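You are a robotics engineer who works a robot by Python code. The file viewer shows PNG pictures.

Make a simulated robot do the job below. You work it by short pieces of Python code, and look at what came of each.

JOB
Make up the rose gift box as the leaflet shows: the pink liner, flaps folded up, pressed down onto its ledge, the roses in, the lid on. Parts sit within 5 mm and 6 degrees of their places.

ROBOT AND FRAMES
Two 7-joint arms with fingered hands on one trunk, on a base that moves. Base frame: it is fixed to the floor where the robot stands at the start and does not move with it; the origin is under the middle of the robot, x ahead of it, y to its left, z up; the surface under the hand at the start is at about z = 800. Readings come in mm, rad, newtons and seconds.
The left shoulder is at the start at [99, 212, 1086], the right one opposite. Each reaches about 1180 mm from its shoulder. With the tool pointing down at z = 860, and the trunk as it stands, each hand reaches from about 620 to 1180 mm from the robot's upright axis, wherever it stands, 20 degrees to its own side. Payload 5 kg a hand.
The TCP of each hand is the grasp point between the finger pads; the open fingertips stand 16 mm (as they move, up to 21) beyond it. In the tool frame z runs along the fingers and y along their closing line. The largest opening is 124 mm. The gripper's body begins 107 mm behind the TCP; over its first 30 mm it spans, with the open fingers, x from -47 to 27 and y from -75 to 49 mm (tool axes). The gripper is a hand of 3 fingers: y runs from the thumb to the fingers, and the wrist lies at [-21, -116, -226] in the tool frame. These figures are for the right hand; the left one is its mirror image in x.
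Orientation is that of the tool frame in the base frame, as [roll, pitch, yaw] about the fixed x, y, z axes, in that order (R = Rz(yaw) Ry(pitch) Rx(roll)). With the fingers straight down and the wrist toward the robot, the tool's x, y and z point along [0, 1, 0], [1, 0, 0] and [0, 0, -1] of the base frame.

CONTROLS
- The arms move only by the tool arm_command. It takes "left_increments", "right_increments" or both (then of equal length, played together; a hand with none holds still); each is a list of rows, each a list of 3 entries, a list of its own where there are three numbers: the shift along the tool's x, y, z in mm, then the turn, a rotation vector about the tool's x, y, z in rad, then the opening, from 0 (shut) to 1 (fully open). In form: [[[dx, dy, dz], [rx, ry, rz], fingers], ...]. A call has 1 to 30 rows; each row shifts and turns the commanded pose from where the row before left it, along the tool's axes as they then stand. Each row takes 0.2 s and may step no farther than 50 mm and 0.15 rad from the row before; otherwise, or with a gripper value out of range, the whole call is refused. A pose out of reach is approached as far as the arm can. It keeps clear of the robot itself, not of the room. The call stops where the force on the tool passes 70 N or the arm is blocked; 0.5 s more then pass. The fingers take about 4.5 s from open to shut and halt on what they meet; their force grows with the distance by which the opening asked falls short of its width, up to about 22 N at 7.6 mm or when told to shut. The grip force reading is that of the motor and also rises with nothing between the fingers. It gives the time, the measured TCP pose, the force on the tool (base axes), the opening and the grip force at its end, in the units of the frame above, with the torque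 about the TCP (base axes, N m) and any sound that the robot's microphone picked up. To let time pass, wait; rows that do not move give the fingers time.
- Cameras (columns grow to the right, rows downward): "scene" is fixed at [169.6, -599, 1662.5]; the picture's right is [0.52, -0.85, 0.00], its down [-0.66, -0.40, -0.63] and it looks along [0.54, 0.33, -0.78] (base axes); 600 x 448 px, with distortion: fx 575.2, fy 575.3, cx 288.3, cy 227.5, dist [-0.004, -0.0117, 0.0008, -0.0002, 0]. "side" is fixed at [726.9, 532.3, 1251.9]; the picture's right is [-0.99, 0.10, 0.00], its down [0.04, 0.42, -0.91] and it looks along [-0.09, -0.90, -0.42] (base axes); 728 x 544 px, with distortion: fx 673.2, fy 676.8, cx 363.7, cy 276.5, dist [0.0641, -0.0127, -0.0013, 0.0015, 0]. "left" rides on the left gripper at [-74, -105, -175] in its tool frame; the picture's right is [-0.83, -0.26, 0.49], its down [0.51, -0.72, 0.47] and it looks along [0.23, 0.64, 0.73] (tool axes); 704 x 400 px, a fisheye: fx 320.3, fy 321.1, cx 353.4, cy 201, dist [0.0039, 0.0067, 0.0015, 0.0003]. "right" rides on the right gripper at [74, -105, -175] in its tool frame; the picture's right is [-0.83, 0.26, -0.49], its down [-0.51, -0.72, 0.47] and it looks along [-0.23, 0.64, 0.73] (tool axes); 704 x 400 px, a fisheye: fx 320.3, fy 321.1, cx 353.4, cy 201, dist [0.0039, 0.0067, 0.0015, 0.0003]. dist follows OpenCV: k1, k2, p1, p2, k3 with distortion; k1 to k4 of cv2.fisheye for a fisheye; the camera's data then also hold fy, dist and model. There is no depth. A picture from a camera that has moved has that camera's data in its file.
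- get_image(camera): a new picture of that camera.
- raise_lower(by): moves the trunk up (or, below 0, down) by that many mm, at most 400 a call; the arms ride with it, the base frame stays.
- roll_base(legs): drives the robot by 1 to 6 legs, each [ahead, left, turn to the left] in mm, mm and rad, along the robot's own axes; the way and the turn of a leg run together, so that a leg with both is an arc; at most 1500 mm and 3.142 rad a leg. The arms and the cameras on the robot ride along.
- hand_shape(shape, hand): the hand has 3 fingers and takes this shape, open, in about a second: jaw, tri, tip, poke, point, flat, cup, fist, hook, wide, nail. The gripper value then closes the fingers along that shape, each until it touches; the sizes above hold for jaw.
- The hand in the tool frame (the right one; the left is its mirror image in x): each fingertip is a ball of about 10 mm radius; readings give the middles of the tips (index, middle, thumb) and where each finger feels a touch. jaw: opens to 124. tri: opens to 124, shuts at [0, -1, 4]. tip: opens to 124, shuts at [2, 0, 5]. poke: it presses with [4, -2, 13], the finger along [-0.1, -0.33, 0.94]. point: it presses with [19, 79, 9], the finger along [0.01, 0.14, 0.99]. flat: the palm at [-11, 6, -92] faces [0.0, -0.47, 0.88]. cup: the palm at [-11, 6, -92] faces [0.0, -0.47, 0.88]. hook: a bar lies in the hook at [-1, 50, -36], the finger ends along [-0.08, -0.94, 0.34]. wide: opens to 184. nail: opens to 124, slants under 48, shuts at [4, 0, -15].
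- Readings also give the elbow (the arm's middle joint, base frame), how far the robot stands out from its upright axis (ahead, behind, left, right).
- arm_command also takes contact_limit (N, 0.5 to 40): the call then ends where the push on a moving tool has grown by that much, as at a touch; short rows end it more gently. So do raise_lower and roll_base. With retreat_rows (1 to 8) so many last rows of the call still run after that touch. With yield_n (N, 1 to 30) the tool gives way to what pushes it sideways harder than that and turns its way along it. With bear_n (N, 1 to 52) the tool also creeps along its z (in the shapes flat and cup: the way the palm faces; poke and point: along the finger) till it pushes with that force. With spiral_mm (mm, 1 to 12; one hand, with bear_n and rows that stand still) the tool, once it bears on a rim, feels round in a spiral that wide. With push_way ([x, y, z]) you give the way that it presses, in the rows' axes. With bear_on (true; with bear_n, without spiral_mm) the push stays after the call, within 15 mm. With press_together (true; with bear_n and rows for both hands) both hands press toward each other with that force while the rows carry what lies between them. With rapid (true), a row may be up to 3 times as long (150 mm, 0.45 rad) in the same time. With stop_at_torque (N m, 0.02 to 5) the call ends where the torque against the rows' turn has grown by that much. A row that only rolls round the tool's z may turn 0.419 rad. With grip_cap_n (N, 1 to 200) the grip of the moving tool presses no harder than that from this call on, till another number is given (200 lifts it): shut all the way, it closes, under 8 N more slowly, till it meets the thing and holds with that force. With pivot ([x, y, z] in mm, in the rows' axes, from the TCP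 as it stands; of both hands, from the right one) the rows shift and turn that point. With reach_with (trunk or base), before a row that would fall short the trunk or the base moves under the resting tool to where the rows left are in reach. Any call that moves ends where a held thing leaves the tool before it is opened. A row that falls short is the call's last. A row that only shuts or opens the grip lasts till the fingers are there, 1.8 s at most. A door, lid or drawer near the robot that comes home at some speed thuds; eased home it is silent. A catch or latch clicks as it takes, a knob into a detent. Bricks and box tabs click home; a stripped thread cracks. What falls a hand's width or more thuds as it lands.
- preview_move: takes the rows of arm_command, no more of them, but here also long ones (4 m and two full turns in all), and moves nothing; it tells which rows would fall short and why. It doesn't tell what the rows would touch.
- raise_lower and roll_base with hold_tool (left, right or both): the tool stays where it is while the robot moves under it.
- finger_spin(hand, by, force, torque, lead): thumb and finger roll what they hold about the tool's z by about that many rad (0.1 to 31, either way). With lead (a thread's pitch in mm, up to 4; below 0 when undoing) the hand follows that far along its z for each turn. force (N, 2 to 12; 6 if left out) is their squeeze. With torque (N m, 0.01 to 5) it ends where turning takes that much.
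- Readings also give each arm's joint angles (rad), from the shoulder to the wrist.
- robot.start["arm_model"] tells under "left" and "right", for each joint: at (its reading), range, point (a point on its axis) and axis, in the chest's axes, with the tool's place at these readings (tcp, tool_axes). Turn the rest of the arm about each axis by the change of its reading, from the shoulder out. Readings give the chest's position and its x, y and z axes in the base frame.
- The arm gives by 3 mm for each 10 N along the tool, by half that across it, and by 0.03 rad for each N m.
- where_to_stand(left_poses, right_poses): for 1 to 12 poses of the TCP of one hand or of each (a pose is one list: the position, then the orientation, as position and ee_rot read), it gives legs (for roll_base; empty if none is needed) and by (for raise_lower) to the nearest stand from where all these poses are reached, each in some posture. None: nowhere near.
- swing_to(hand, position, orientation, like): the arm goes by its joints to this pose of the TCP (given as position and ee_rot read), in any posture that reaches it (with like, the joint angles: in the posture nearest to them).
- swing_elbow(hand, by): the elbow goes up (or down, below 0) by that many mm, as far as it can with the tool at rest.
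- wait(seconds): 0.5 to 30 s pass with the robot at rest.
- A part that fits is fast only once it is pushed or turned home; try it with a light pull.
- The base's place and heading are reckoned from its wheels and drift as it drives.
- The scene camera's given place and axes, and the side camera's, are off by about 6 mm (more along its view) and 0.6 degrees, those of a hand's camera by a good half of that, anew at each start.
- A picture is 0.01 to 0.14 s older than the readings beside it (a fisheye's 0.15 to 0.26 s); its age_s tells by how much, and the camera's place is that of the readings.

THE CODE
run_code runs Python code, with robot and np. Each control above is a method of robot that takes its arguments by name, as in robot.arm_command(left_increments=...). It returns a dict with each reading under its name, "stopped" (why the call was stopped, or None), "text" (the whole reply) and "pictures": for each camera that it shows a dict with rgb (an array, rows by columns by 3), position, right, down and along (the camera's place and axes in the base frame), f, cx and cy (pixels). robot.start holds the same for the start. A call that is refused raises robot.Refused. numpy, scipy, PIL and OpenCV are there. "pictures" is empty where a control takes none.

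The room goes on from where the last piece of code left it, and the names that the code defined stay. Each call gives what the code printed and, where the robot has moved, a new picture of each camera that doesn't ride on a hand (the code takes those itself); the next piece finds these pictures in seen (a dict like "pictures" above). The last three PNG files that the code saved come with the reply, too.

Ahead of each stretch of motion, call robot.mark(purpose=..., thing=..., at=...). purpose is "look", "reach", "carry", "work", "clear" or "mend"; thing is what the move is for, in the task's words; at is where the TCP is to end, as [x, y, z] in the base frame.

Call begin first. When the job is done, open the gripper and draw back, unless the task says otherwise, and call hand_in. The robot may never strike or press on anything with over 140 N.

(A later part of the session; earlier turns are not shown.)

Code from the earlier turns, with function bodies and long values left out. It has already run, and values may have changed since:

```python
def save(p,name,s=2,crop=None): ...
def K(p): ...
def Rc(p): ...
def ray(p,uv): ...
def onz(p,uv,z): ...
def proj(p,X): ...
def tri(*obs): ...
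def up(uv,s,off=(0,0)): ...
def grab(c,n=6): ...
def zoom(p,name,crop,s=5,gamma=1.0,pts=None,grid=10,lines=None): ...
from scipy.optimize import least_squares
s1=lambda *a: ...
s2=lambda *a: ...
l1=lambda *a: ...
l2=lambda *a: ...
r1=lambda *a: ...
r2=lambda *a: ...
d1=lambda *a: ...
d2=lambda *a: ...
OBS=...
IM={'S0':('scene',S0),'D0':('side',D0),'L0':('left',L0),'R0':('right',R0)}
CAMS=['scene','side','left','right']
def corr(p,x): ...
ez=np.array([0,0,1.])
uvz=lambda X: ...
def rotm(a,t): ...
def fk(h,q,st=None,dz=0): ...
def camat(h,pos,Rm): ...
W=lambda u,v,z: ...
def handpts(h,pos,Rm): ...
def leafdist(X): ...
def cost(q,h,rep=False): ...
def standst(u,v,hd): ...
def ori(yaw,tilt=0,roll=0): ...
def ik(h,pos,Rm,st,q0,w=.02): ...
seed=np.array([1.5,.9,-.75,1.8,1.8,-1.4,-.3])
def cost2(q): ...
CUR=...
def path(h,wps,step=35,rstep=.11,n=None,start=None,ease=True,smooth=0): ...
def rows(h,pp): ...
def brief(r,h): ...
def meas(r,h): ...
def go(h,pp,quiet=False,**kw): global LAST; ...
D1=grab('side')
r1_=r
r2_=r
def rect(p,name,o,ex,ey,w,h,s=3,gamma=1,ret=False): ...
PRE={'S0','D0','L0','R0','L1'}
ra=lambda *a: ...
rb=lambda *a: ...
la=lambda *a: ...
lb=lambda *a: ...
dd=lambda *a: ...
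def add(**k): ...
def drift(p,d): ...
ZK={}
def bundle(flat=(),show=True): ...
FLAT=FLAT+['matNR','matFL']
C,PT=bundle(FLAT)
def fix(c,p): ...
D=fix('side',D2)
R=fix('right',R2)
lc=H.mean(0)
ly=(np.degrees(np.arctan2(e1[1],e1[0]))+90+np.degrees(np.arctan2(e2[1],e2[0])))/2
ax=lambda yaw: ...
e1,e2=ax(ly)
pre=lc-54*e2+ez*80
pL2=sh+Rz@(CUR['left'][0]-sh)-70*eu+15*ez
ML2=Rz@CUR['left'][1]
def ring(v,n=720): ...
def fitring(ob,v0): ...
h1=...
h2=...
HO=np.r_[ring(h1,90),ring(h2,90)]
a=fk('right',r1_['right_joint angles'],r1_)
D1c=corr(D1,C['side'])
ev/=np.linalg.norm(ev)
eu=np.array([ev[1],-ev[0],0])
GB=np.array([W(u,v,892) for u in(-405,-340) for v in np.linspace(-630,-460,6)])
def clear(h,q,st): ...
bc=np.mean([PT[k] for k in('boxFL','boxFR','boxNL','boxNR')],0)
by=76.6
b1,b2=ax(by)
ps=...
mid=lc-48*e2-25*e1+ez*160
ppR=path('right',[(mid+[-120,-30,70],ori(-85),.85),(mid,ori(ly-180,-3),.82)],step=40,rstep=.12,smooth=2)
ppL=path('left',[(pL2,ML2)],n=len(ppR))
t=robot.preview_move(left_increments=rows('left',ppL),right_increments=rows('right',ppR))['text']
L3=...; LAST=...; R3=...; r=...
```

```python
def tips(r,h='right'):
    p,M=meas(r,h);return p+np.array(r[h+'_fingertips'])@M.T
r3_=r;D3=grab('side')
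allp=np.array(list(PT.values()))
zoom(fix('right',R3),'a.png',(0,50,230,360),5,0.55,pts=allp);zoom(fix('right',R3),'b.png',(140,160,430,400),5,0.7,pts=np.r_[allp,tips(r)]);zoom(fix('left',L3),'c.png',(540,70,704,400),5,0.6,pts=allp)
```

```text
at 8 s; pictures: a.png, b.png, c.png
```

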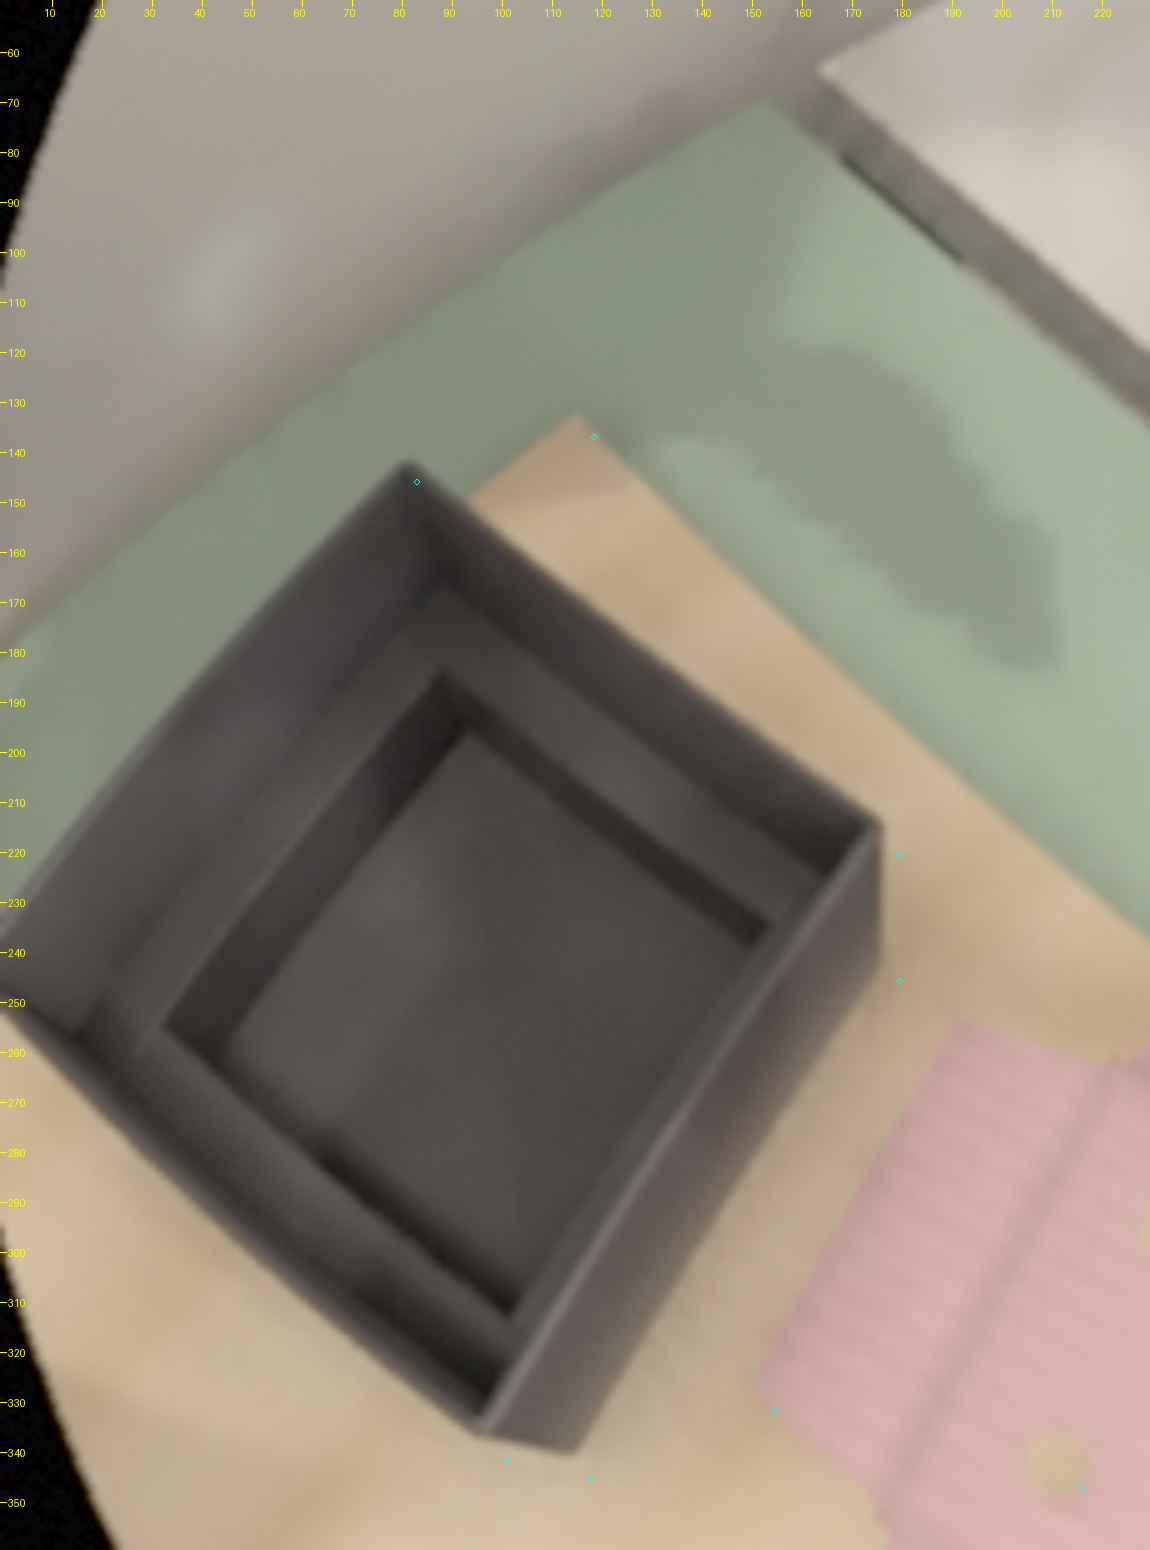

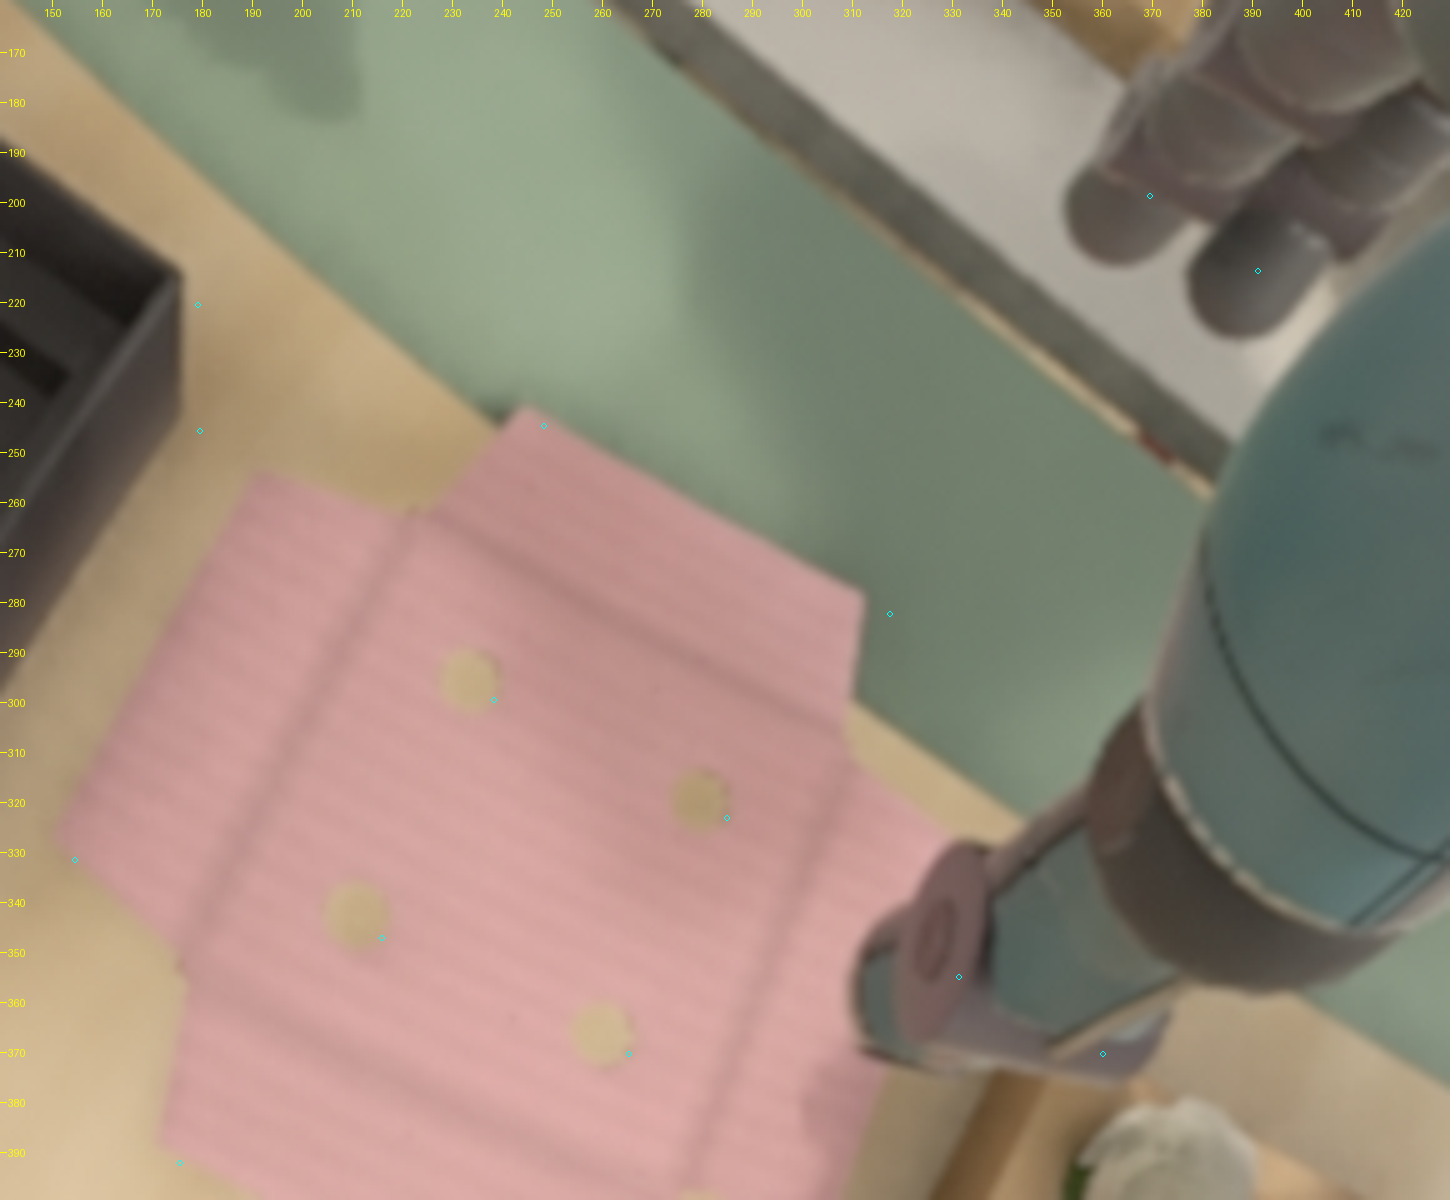

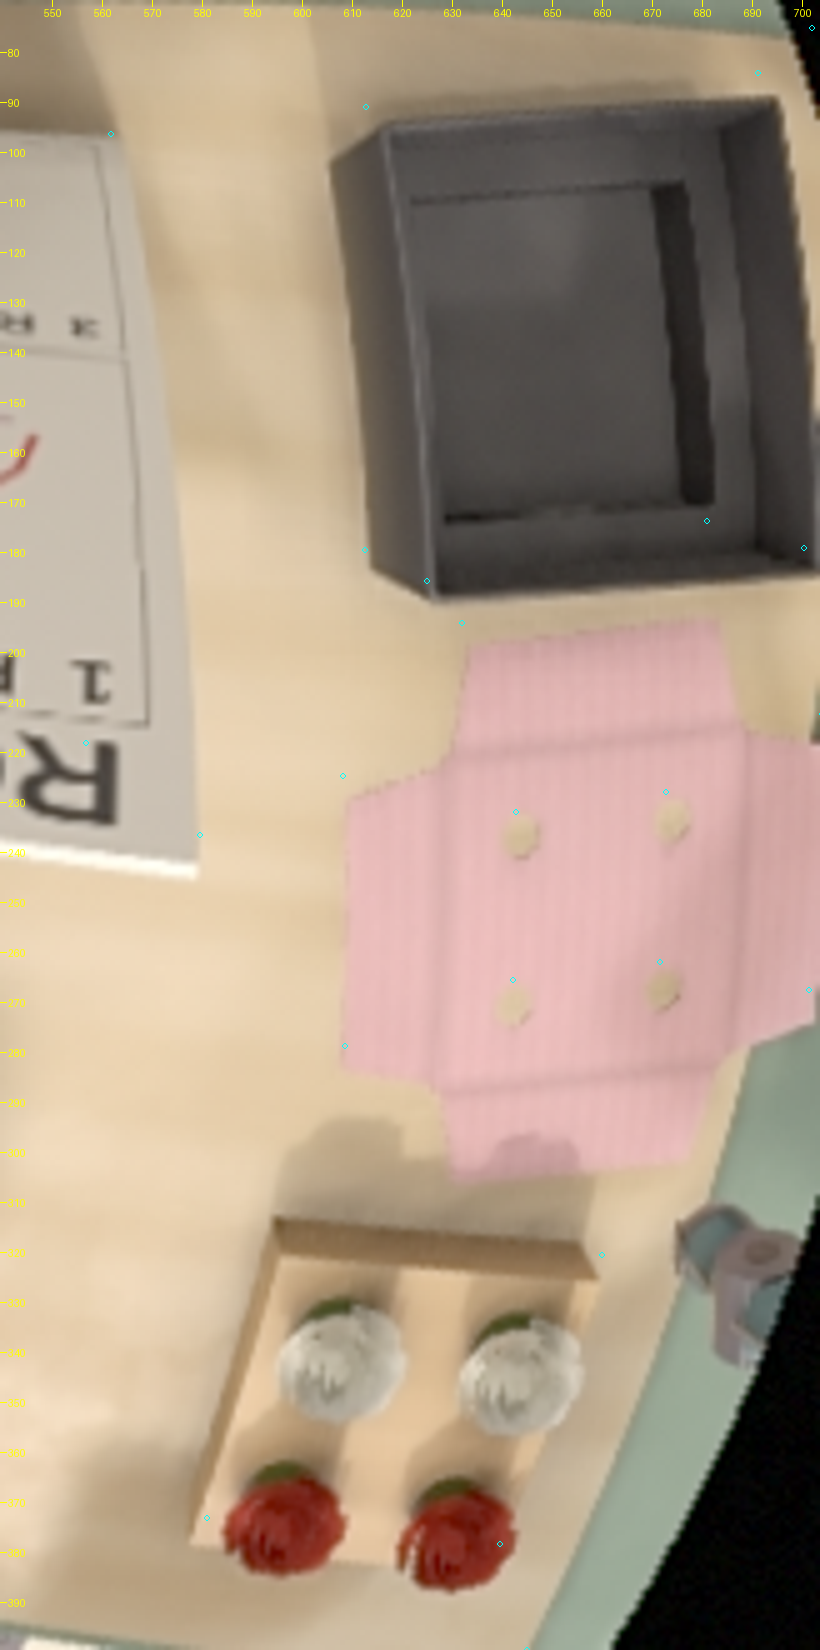

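```python
IM.update(L3=('left',L3),R3=('right',R3))
a_=lambda *a:('R3',up(a,5,(0,50)));b_=lambda *a:('R3',up(a,5,(140,160)));c_=lambda *a:('L3',up(a,5,(540,70)));c2=lambda *a:('L3',up(a,2));s3=lambda *a:('S0',up(a,6,(255,260)))
add(boxFR=[a_(408,457),c_(778,95)],boxNR=[a_(884,822)],boxNL=[a_(483,1440),c_(433,602)],boxNLb=[a_(574,1456),c_(371,569)],boxNRb=[a_(883,962)],boxFL=[c_(381,126)],matFR=[a_(578,412)],
 tabFR=[a_(765,96),ra(1156,275)],hFL=[b_(358,916),c_(520,836)],hFR=[b_(470,680),c_(673,819)],hNR=[b_(701,798),c_(663,990),s3(975,489)],hNL=[b_(603,1035),c_(515,1005)],
 fRf=[b_(526,403)],fRn=[b_(867,596)],fFl=[b_(50,836),c_(469,645)],fLf=[b_(160,1141),c_(347,798)],fLn=[c_(341,1068)],leafTR=[c_(198,874)],leafBR=[c_(119,134)],
 blkFR=[c_(600,1279),s3(728,627)],blkNL=[c_(191,1544)],blkNR=[s3(360,915)],blkFL=[c_(280,1255),dd(183,558)],
 ledFR=[a_(442,671),c_(684,181),l2(494,299)],ledFL=[a_(163,1024),s2(605,219)],lidFL=[c2(746,510)],lidFR=[c2(884,516)],lidNR=[c2(880,656)],lidNL=[c2(752,636)])
FIXED=[('R3',tips(r3_)[0],b_(1122,207)[1]),('R3',tips(r3_)[1],b_(1243,282)[1])]
def bundle(flat=(),show=True):
    names=[n for n in OBS if len(OBS[n])>1]; X0=np.array([tri(*[(IM[i][1],uv) for i,uv in OBS[n]])[0] for n in names])
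    hs=[i for i in IM if IM[i][0] in('left','right')];n0=27+6*len(hs)
    OO={i:[(k,uv) for k,n in enumerate(names) for j,uv in OBS[n] if j==i] for i in IM}
    sc=np.array([1,1,1,.001,.001,.001])
    def f(v,rep=False):
        C={c:v[6*i:6*i+6]*sc for i,c in enumerate(CAMS)}; C['d']=v[24:27]*[1,1,.001]; X=v[n0:].reshape(-1,3)
        res=[];E={}
        for i,(c,p) in IM.items():
            n_=np.zeros(6)
            if i in hs: k=27+6*hs.index(i);n_=v[k:k+6]*sc;res+=list(n_/[.6,.6,.6,.0015,.0015,.0015]);C[i]=n_
            q=corr(p,C[c]+n_); q=drift(q,C['d']) if i in PRE else q
            for j,x,uv in FIXED:
                if j==i:
                    e=proj(q,x)[0]-uv;res+=list(e/(1.5 if c=='right' else .7))
                    if rep and show: print('fixed',j,e)
            oo=OO[i]
            if not oo: continue
            e=proj(q,X[[k for k,_ in oo]])-np.array([uv for _,uv in oo]);res+=list(e.ravel()/.4)
            if rep:
                for (k,_),ee in zip(oo,e): E.setdefault(k,[]).append(round(float(np.linalg.norm(ee)),1))
        if rep and show:
            for k,n in enumerate(names): print(n,X[k],E[k])
        for c in CAMS:
            k=1 if c in('scene','side') else .55
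            res+=list(C[c]/(k*np.array([4,4,9,.007,.007,.007])))
        res+=list(C['d']/[6,6,.012])
        zs=np.array([X[names.index(n),2] for n in flat]); res+=list((zs-zs.mean())/0.8)
        if 'board' in ZK: res.append((zs.mean()-ZK['board'])/.3)
        return (C,dict(zip(names,X))) if rep else np.array(res)
    s=least_squares(f,np.r_[np.zeros(n0),X0.ravel()],loss='soft_l1',f_scale=2,max_nfev=25); return f(s.x,True)
C,PT=bundle(FLAT)
for c in C:
    if c!='d': print(c,C[c][:3],np.degrees(C[c][3:]).round(2).tolist())
print(C['d'].tolist())
zoom(fix('side',D3),'a.png',(290,90,410,200),9,0.7,pts=tips(r3_))
```

```text
fixed R3 [ 0.7 -0.5]
fixed R3 [-1.9 -0.6]
leafTR [ 821.6 -374.4 1074.6] [0.3, 1.1, 0.4, 0.4]
leafBR [ 962.2 -432.3  813.1] [0.7, 1.1, 0.5, 0.2, 0.6]
baseNR [ 783.6 -359.4  811.3] [0.0, 0.4, 0.3, 0.2, 0.5]
baseNL [945.6  29.3 811.9] [0.3, 0.1, 0.4, 0.9]
lidFL [814.8 -21.7 833.4] [0.3, 0.6, 0.3, 0.3, 1.2, 0.5]
lidFR [ 776.2 -149.5  833.9] [0.3, 0.5, 0.8, 0.6, 0.4, 4.1]
lidNR [ 648.2 -111.7  833.8] [1.1, 0.6, 0.3, 0.7, 0.4, 0.2]
lidNL [686.5  16.9 834.5] [0.5, 0.2, 0.4, 0.3, 0.5, 0.6, 1.2]
lidNLb [686.3  17.2 810.3] [0.1, 0.0]
boxFL [ 933.7 -495.1  882.7] [0.2, 0.3, 0.5, 0.3]
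boxFR [ 905.4 -616.6  882.4] [0.0, 0.6, 0.3, 0.2, 0.4, 0.0, 0.4]
boxNR [ 783.7 -586.   884.7] [0.5, 0.9, 0.6, 0.4, 0.8]
boxNL [ 812.  -466.5  884.5] [0.7, 0.7, 0.4, 0.9, 0.7, 0.5, 0.7]
boxNLb [ 812.8 -466.5  811.1] [0.1, 0.1, 0.3, 0.3, 0.3, 0.6, 0.6]
boxNRb [ 783.9 -586.8  810.3] [0.3, 0.2, 0.4, 0.5, 0.4, 0.4]
hFL [ 717.6 -497.   810.9] [0.2, 0.0, 0.4, 0.2, 0.1, 0.1, 0.1]
hFR [ 706.8 -552.2  810.7] [0.2, 0.2, 0.3, 0.1, 0.4, 0.3]
hNL [ 662.8 -486.1  810.8] [0.2, 0.3, 0.3, 0.2, 0.4, 0.4]
hNR [ 651.6 -541.3  810.5] [0.4, 0.1, 0.2, 0.2, 0.4, 0.5]
fLn [ 658.  -423.4  810.4] [0.7, 0.8, 0.5, 0.4, 0.8, 0.4]
fLf [ 746.4 -440.8  809.9] [0.2, 0.3, 0.1, 0.8, 0.2, 0.3]
fFl [ 781.5 -492.6  810.1] [0.1, 0.2, 0.3, 0.4, 0.3, 0.5]
fRf [ 711.7 -616.6  809.8] [0.0, 0.2, 0.4, 0.2, 0.3]
fRn [ 622.3 -598.5  809.8] [0.3, 0.1, 0.2, 0.3, 0.1]
matFR [ 914.2 -683.6  810.1] [0.1, 0.4, 0.4, 0.2]
matNL [646.5 250.6 808.3] [0.2, 0.7, 0.4]
blkNL [ 496.8 -351.2  835.9] [0.7, 0.3, 0.3, 0.5, 0.8]
matNR [ 370.  -480.7  809. ] [0.6, 0.3, 0.4]
tabNR [ 317.1 -580.   796.6] [0.0, 0.0]
tabNL [685.9 392.9 801.2] [0.0, 0.0]
matFL [1188.7   49.4  809.8] [0.3, 0.4]
blkNR [ 454.4 -461.8  835.5] [0.9, 0.7, 1.4, 0.8]
blkFR [ 567.7 -503.6  836.4] [0.4, 0.4, 1.1, 0.8, 0.3]
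tabFR [ 933.9 -813.7  799.9] [0.8, 0.4]
blkFL [ 610.2 -391.1  837. ] [0.1, 0.1]
ledFR [ 892.2 -595.7  843.3] [0.1, 0.1, 0.1]
ledFL [ 913.7 -507.3  842.4] [0.0, 0.0]
scene [-7.4  2.  12. ] [-0.61, 0.23, 0.31]
side [-0.6  2.3 -9.2] [0.01, -0.18, -0.15]
left [-3.5 -0.1  9.8] [-0.22, 0.05, -0.26]
right [ 0.8 -1.1 -1. ] [0.2, 0.15, -0.15]
L0 [-0.3  0.1  0.4] [-0.01, -0.03, 0.03]
R0 [ 0.2 -0.3  0.1] [0.04, -0.12, 0.02]
L1 [-0.1  1.  -0.7] [-0.11, 0.09, 0.27]
L2 [-0.3 -0.1  0. ] [0.02, -0.04, -0.05]
R2 [ 0.1  0.1 -0.7] [0.04, 0.06, 0.03]
L3 [ 0.4 -0.9  0.3] [0.05, -0.01, -0.58]
R3 [-0.2  0.   0.5] [-0.06, 0.06, -0.07]
[-0.9001912777862147, 0.899743324701044, 0.006241452425486236]
at 8 s; pictures: a.png
```

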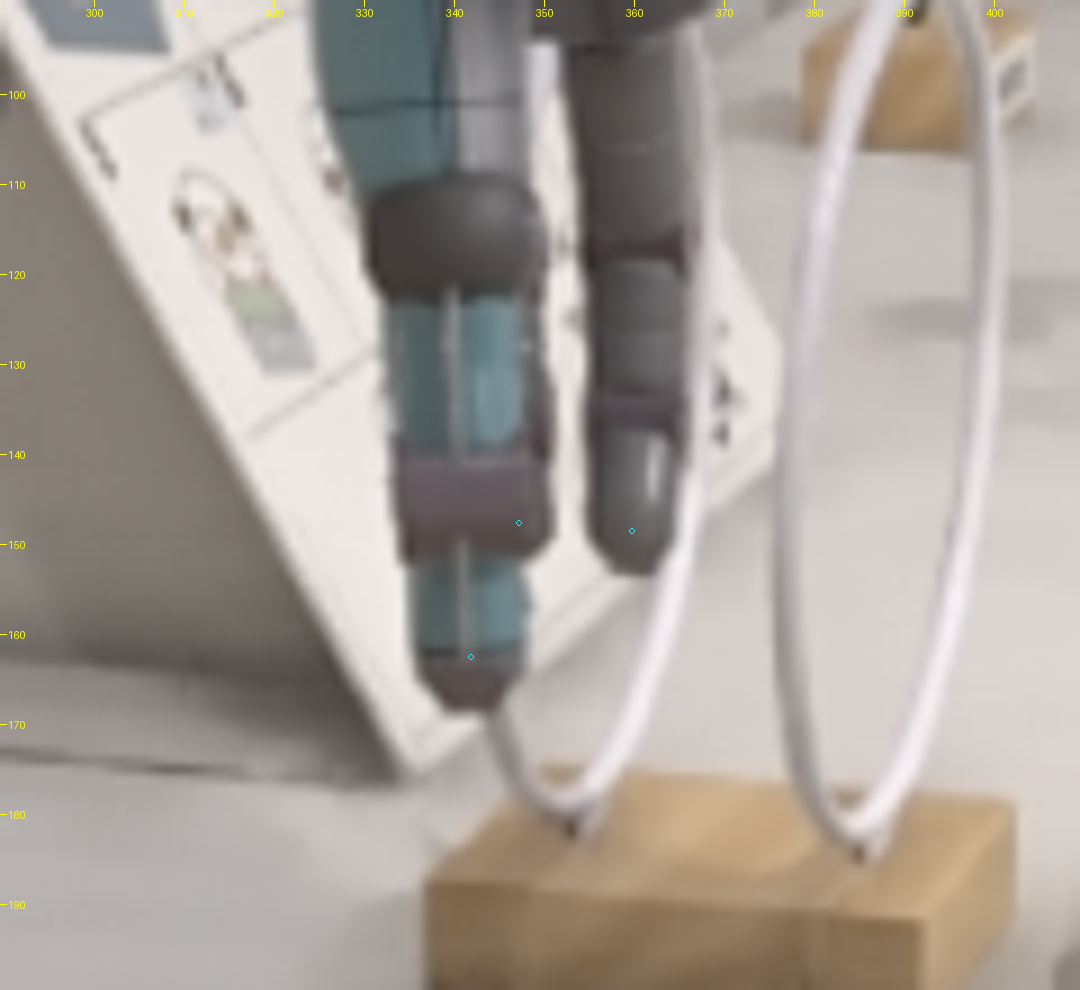

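```python
H=np.array([PT[k] for k in('hFL','hFR','hNL','hNR')]);lc=H.mean(0);lc[2]=811;ly=78.75;e1,e2=ax(ly)
def sync(h='right'): CUR[h]=(*meas(LAST,h),CUR[h][2])
def sz(X): X=np.atleast_2d(X)-lc;return np.c_[X@e1,-(X@e2)-55,X[:,2]]
M=ori(ly-180,-3.7);fin=np.array([-2,57,5.2])
tgt=lc-(55+47.5)*e2+ez*1.2-M@fin
sync();r=go('right',path('right',[(tgt+ez*50,M,.75),(tgt+ez*9,M,.75)],step=30,smooth=1))
print(tgt,sz(tips(r)),clear('right',r['right_joint angles'],r))
R4=grab('right',3);r4_=r;zoom(fix('right',R4),'a.png',(100,80,480,400),3.5,0.7,pts=np.r_[np.array(list(PT.values())),tips(r)],grid=20)
```

```text
stop None t 9.8 {'position': [676.6, -563.1, 830.8], 'ee_rot': [-3.074, -0.002, -0.193], 'force': [0.6, 0.1, -0.2], 'moment': [0.01, -0.02, 0.0], 'opening': 93.4, 'grasp_force': 0.1, 'shape': 'jaw', 'fingertips': [[8.4, 56.3, 4.9], [-15.6, 55.9, 5.0], [0.3, -58.2, 4.2]], 'joint angles': [-0.461, 2.436, 0.899, 1.922, 1.442, -1.587, 2.496], 'elbow': [330.2, -676.6, 1241.2]} {}
[ 677.7 -564.6  821.1] [[  9.2  45.5  11.1]
 [-14.8  45.2  11. ]
 [  0.7 -68.7  19.5]] {'leaf': 101, 'hoop': 108, 'green': 191, 'wall': 234, 'low': 1019}
at 10 s; pictures: scene, side, a.png
```

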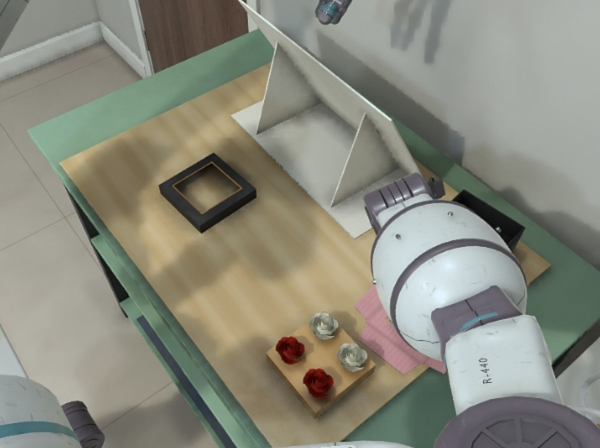

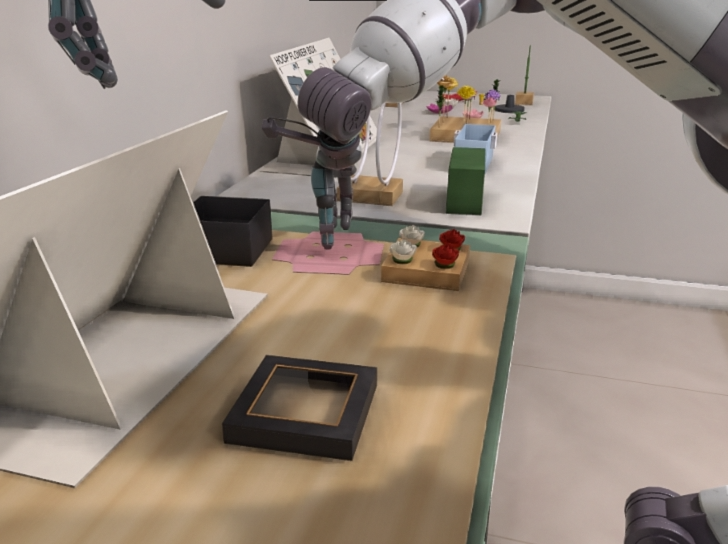

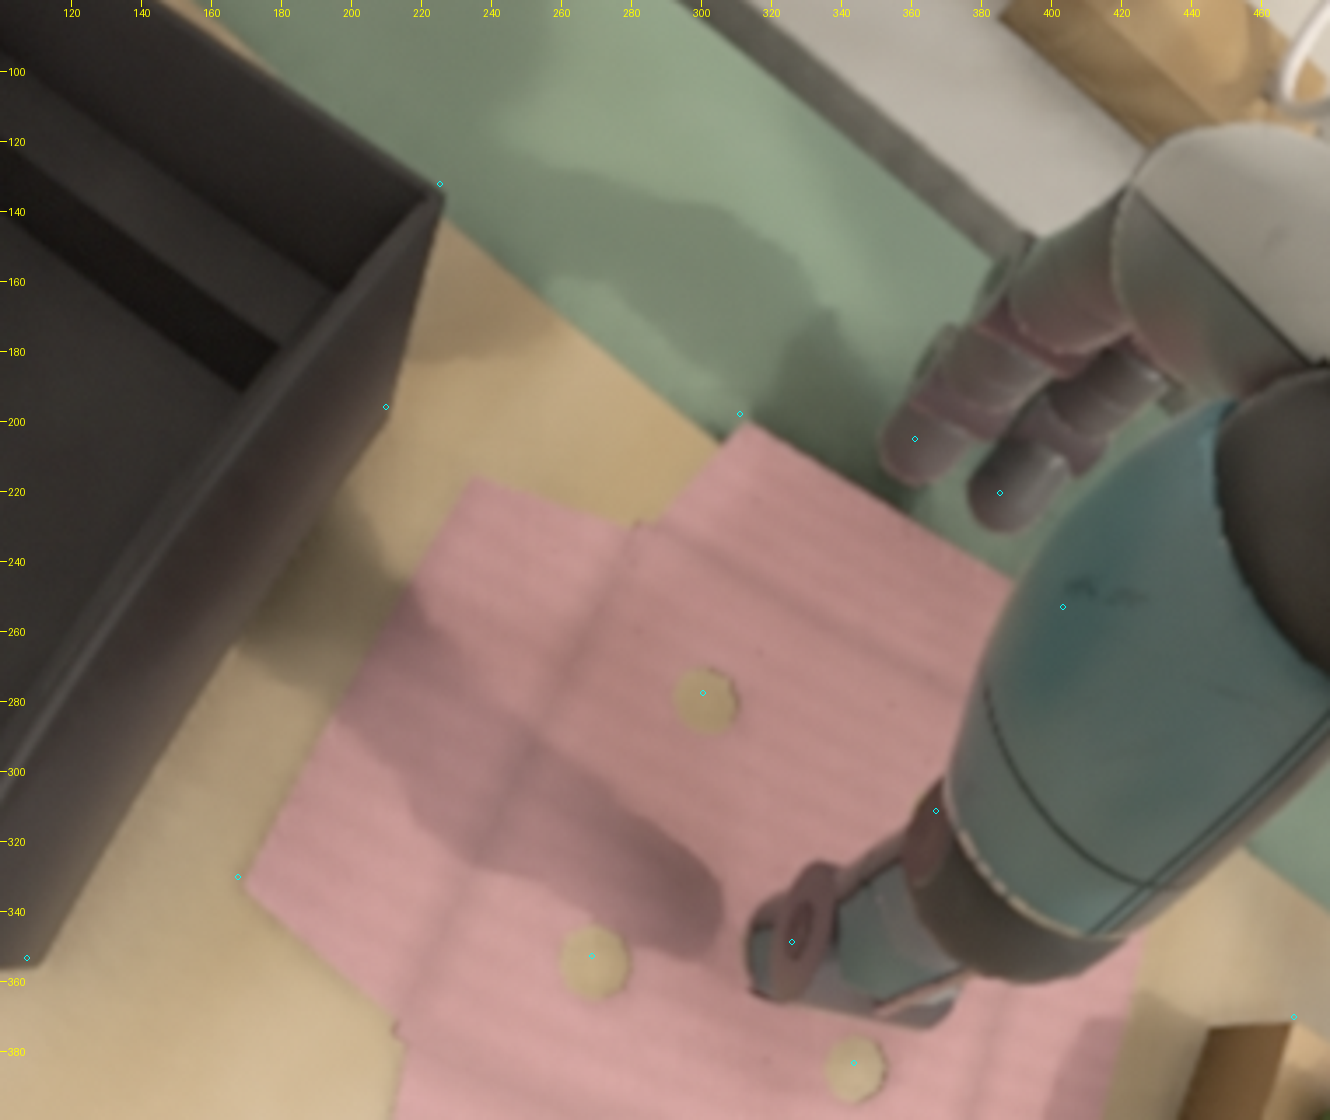

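```python
sync();p0=CUR['right'][0]
r=go('right',path('right',[(p0-1.0*e2-5*ez,),(p0-1.0*e2-15*ez,)],step=1.7,ease=False),contact_limit=2.5)
print(sz(tips(r)));print([l for l in r['text'].split('\n') if not l.startswith('left')])
def look(name='a.png',crop=(220,140,440,400),s=4,pts=None,lines=None,g=.7):
    p=fix('right',grab('right',3));zoom(p,name,crop,s,g,pts=tips(LAST) if pts is None else pts,grid=20,lines=lines);return p
look();
```

```text
stop stopped in row 9 (right hand): the force on the tool changed by as much as was asked; the commanded pose now lies on the row's line, as far along as the tool got t 12.1 {'position': [676.2, -564.3, 820.2], 'ee_rot': [-3.074, -0.002, -0.193], 'force': [-1.2, 0.2, 0.0], 'moment': [-0.01, 0.04, -0.01], 'opening': 93.5, 'grasp_force': 0.0, 'shape': 'jaw', 'fingertips': [[8.4, 56.3, 4.9], [-15.6, 55.9, 5.0], [0.3, -58.2, 4.2]], 'touch': [None, [-10.2, 57.0, 15.7], None], 'joint angles': [-0.473, 2.438, 0.888, 1.922, 1.429, -1.574, 2.505], 'elbow': [334.9, -678.7, 1240.3]} {}
[[  9.1  46.7   0.5]
 [-14.9  46.4   0.4]
 [  0.6 -67.4   8.9]]
['clock: 12.1', 'right_position: [676.2, -564.3, 820.2]', 'right_ee_rot: [-3.074, -0.002, -0.193]', 'right_force: [-1.2, 0.2, 0.0]', 'right_moment: [-0.01, 0.04, -0.01]', 'right_opening: 93.5', 'right_grasp_force: 0.0', 'right_shape: jaw', 'right_fingertips: [[8.4, 56.3, 4.9], [-15.6, 55.9, 5.0], [0.3, -58.2, 4.2]]', 'right_touch: [-, [-10.2, 57.0, 15.7], -]', 'right_joint angles: [-0.473, 2.438, 0.888, 1.922, 1.429, -1.574, 2.505]', 'right_elbow: [334.9, -678.7, 1240.3]', "right joints allow a turn about the tool's z of: [0.698, -1.92]", 'trunk travel left (down, up): [-275.0, 289.0]', 'robot x, y, heading: [106.2, -44.8, -0.391]', 'stands out: [895.0, 297.0, 422.0, 593.0]', 'chest position: [183.0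, -75.4, 1098.2]', 'chest axes: [[0.7465, -0.3071, -0.5903], [0.3805, 0.9248, 0.0], [0.5459, -0.2246, 0.8072]]', "stopped in row 9 (right hand): the force on the tool changed by as much as was asked; the commanded pose now lies on the row's line, as far along as the tool got"]
at 12 s; pictures: scene, side, a.png
```

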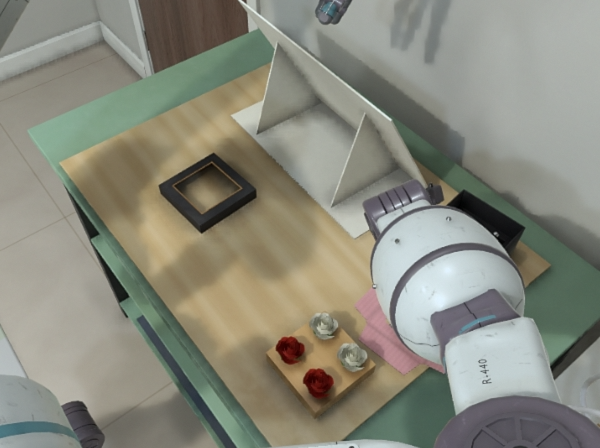

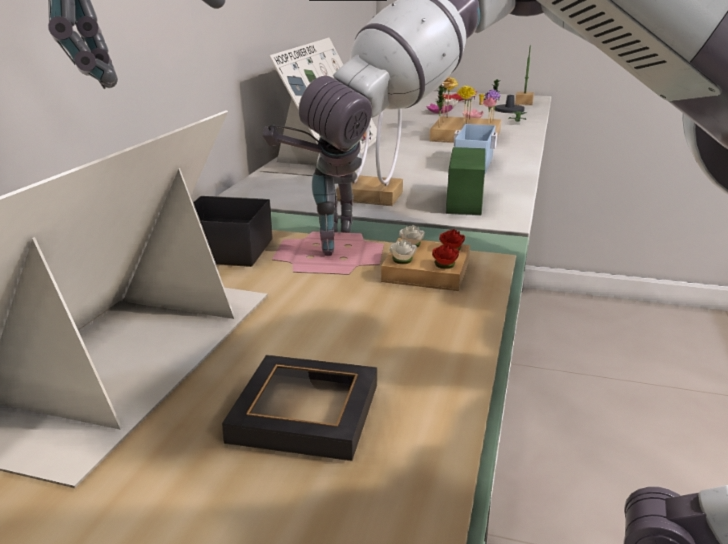

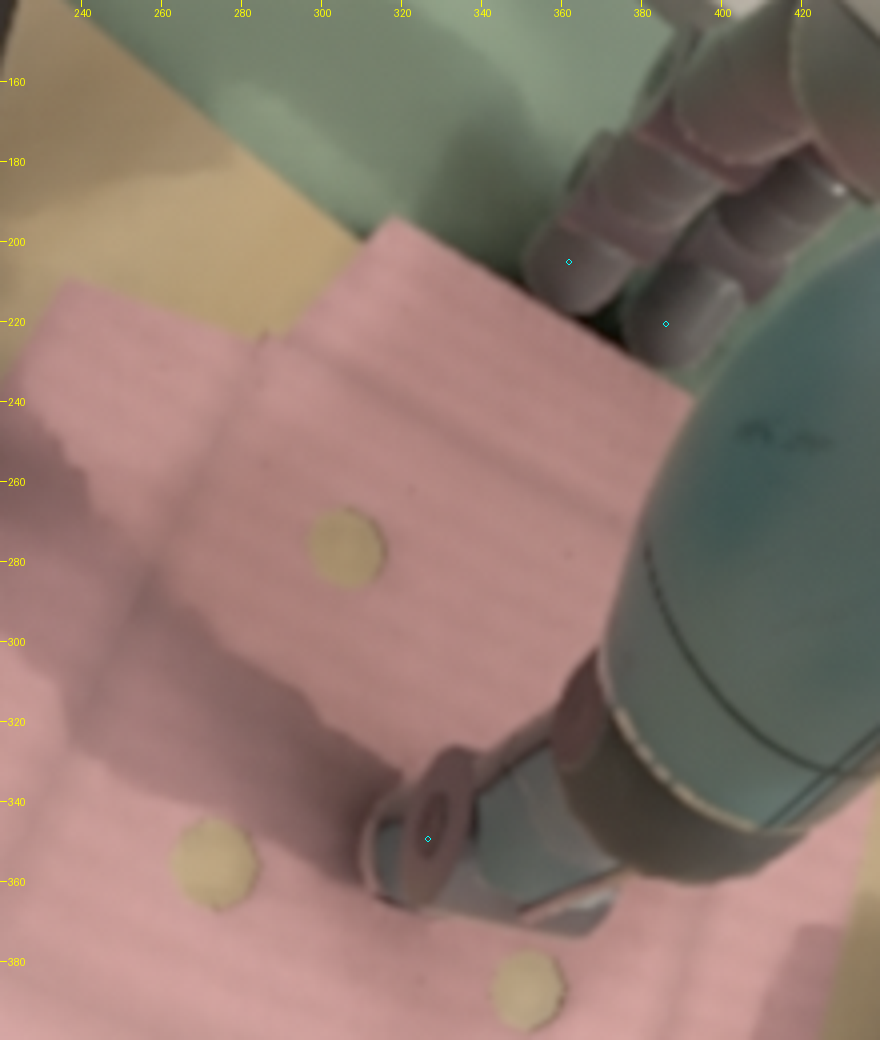

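```python
R5=fix('right',grab('right',3));z_=lambda *a:up(a,4,(220,140))
for n,a,b in [('hFL',b_(358,916),z_(215,864)),('hFR',b_(470,680),z_(347,548)),('hNL',b_(603,1035),z_(529,990)),('fRf',b_(526,403),z_(395,213))]:
    print(n,tri((fix('right',R3),a[1]),(R5,b)),sz(onz(R5,b,809)))
sync();p0,M0,g=CUR['right'];f0=p0+M0@fin
pp=[]
for k in range(1,8):
    M=M0@rotm([1,0,0],-np.radians(.45*k));pp.append((f0+ez*min(k,2)*.6-M@fin,M,g))
robot.mark(purpose='work',thing='pink liner flap',at=pp[-1][0].tolist())
r=go('right',pp,contact_limit=5);print(sz(tips(r)))
```

```text
hFL (array([ 718.8, -496.7,  817.5]), [0.0, 0.0]) [[ 27.1 -82.8  -2. ]]
hFR (array([ 708. , -550.7,  816. ]), [0.4, 0.4]) [[ 27.1 -26.3  -2. ]]
hNL (array([ 664.7, -485.9,  815.3]), [0.1, 0.1]) [[-29.5 -83.   -2. ]]
fRf (array([ 712.1, -614.8,  814.5]), [0.8, 0.8]) [[44. 37. -2.]]
stop stopped in row 6 (right hand): the force on the tool changed by as much as was asked; the commanded pose now lies on the row's line, as far along as the tool got t 13.8 {'position': [675.9, -563.6, 820.8], 'ee_rot': [-3.102, 0.0, -0.192], 'force': [-0.8, 1.2, 2.3], 'moment': [0.06, -0.02, -0.01], 'opening': 91.5, 'grasp_force': 0.2, 'shape': 'jaw', 'fingertips': [[8.4, 56.3, 4.9], [-15.6, 55.9, 5.0], [0.8, -56.9, 3.3]], 'touch': [None, None, [5.6, -64.8, 14.6]], 'joint angles': [-0.515, 2.429, 0.942, 1.922, 1.395, -1.635, 2.506], 'elbow': [338.4, -678.8, 1225.6]} {}
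[[  8.7  46.3   2.7]
 [-15.3  46.    2.6]
 [  0.6 -66.7   8.8]]
at 14 s; pictures: scene, side
```

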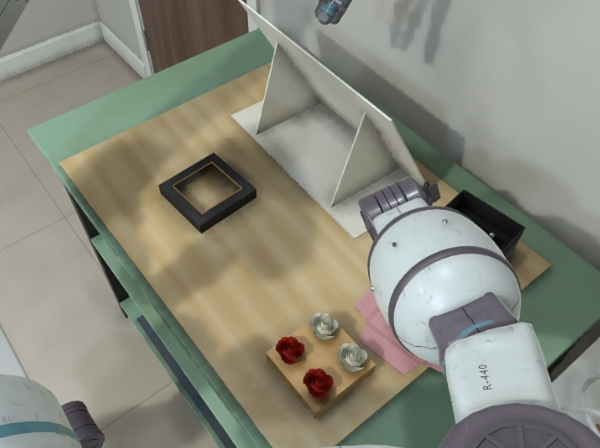

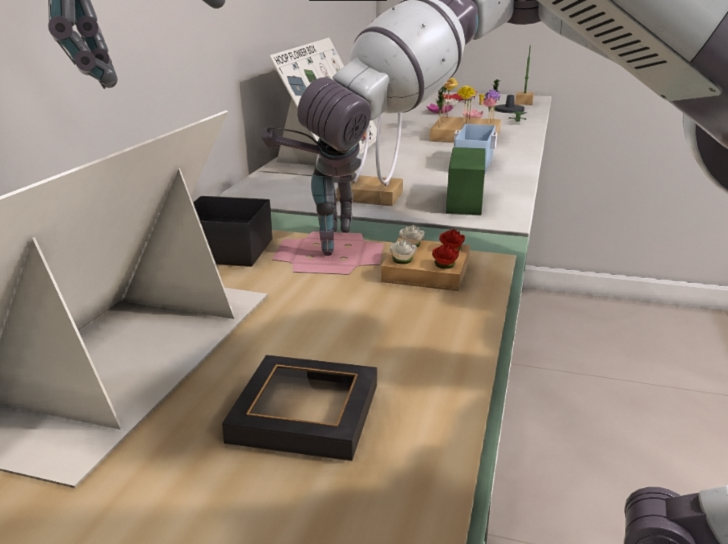

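```python
sync();p0,M0,g=CUR['right']
r=go('right',[(p0-ez*.8,M0,.75),(p0-ez*1.6,M0,.72),(p0-ez*1.6,M0,.68)],grip_cap_n=4);print(sz(tips(r)))
look();
```

```text
stop None t 14.9 {'position': [676.2, -563.5, 820.8], 'ee_rot': [-3.103, -0.003, -0.192], 'force': [-0.3, 1.0, 5.4], 'moment': [0.26, -0.09, 0.01], 'opening': 87.2, 'grasp_force': 3.7, 'shape': 'jaw', 'fingertips': [[7.5, 50.9, 5.8], [-15.7, 53.5, 4.8], [0.5, -56.3, 3.8]], 'touch': [[7.7, 46.3, 10.8], None, [5.0, -64.2, 15.1]], 'joint angles': [-0.515, 2.429, 0.942, 1.922, 1.393, -1.634, 2.51], 'elbow': [338.4, -678.8, 1225.6]} {}
[[  8.1  40.8   2.1]
 [-15.1  43.5   2.9]
 [  0.6 -66.3   8.2]]
at 15 s; pictures: scene, side, a.png
```

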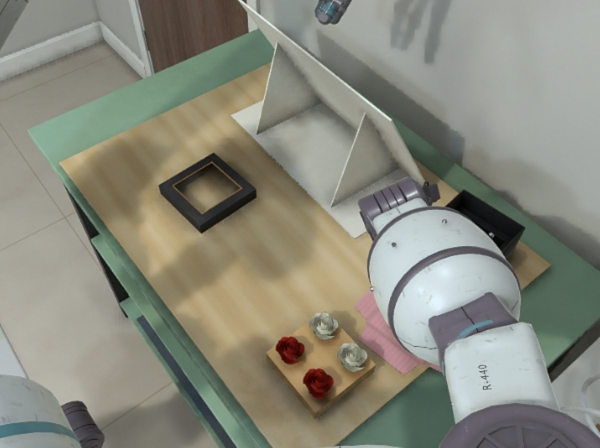

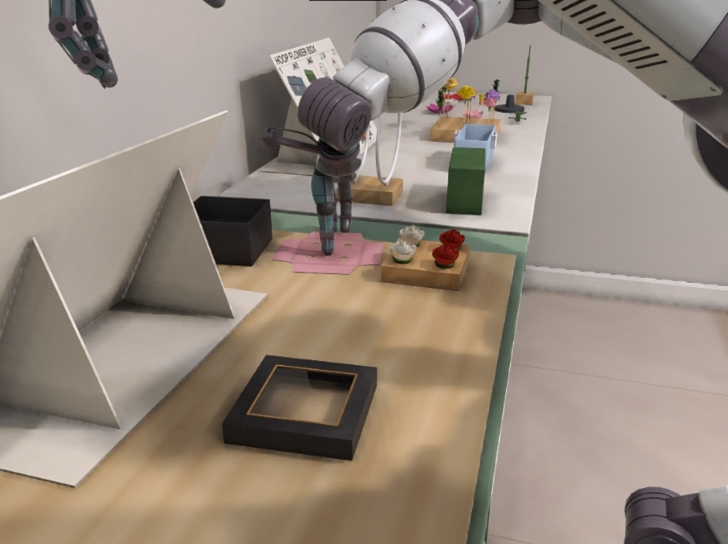

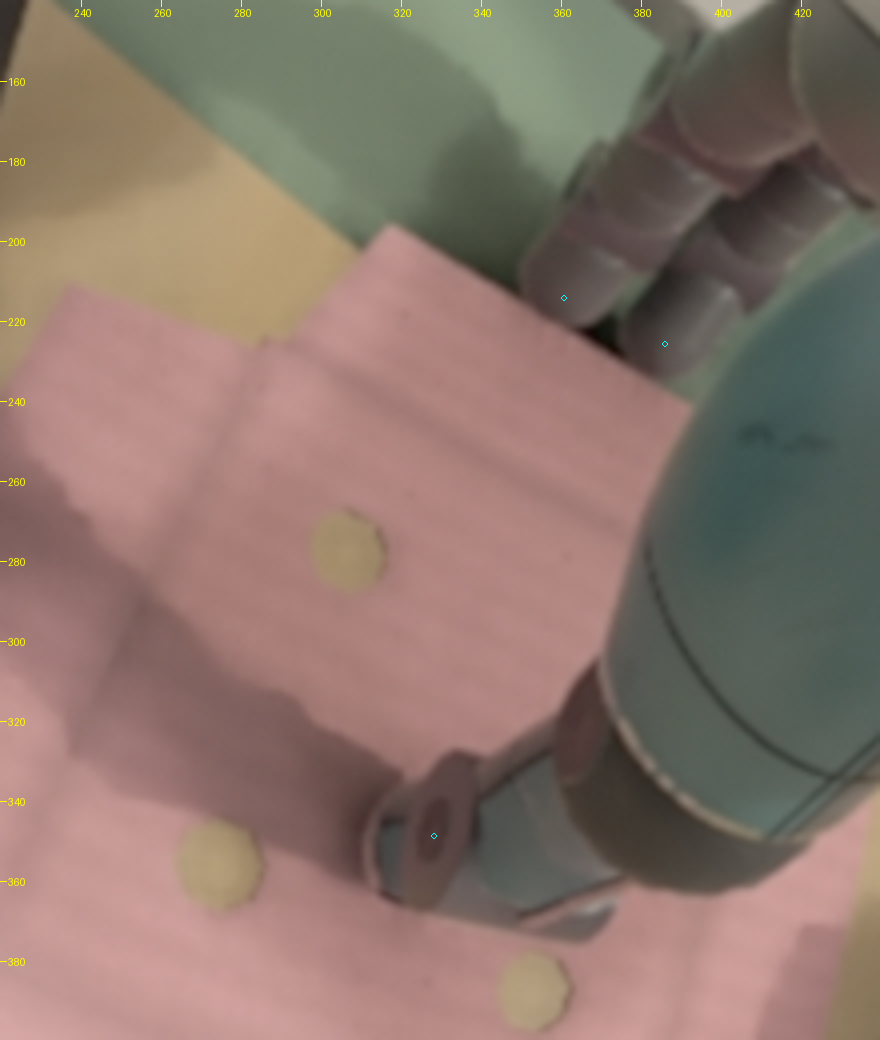

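```python
def rock(deg,g1,n,piv,**kw):
    p0,M0,g=CUR['right'];t0=p0+M0@piv;pp=[]
    for k in range(1,n+1):
        M=M0@rotm([1,0,0],-np.radians(deg*k/n));pp.append((t0-M@piv,M,g+(g1-g)*k/n))
    r=go('right',pp,**kw);print(sz(tips(r)));return r
r=rock(6,.65,5,np.array([5,-64.2,15.1]));look();
```

```text
stop None t 16.4 {'position': [677.5, -561.3, 828.2], 'ee_rot': [3.081, -0.006, -0.188], 'force': [0.7, 1.8, 4.5], 'moment': [0.28, -0.13, 0.03], 'opening': 82.8, 'grasp_force': 0.0, 'shape': 'jaw', 'fingertips': [[7.4, 50.3, 5.4], [-14.3, 49.9, 4.9], [0.2, -53.0, 4.2]], 'touch': [None, None, [5.0, -60.0, 15.0]], 'joint angles': [-0.503, 2.484, 0.916, 1.93, 1.367, -1.691, 2.553], 'elbow': [353.8, -667.0, 1235.1]} {}
[[  9.   38.2  14.9]
 [-12.7  38.   15.2]
 [  1.  -64.9   9.8]]
at 16 s; pictures: scene, side, a.png
```

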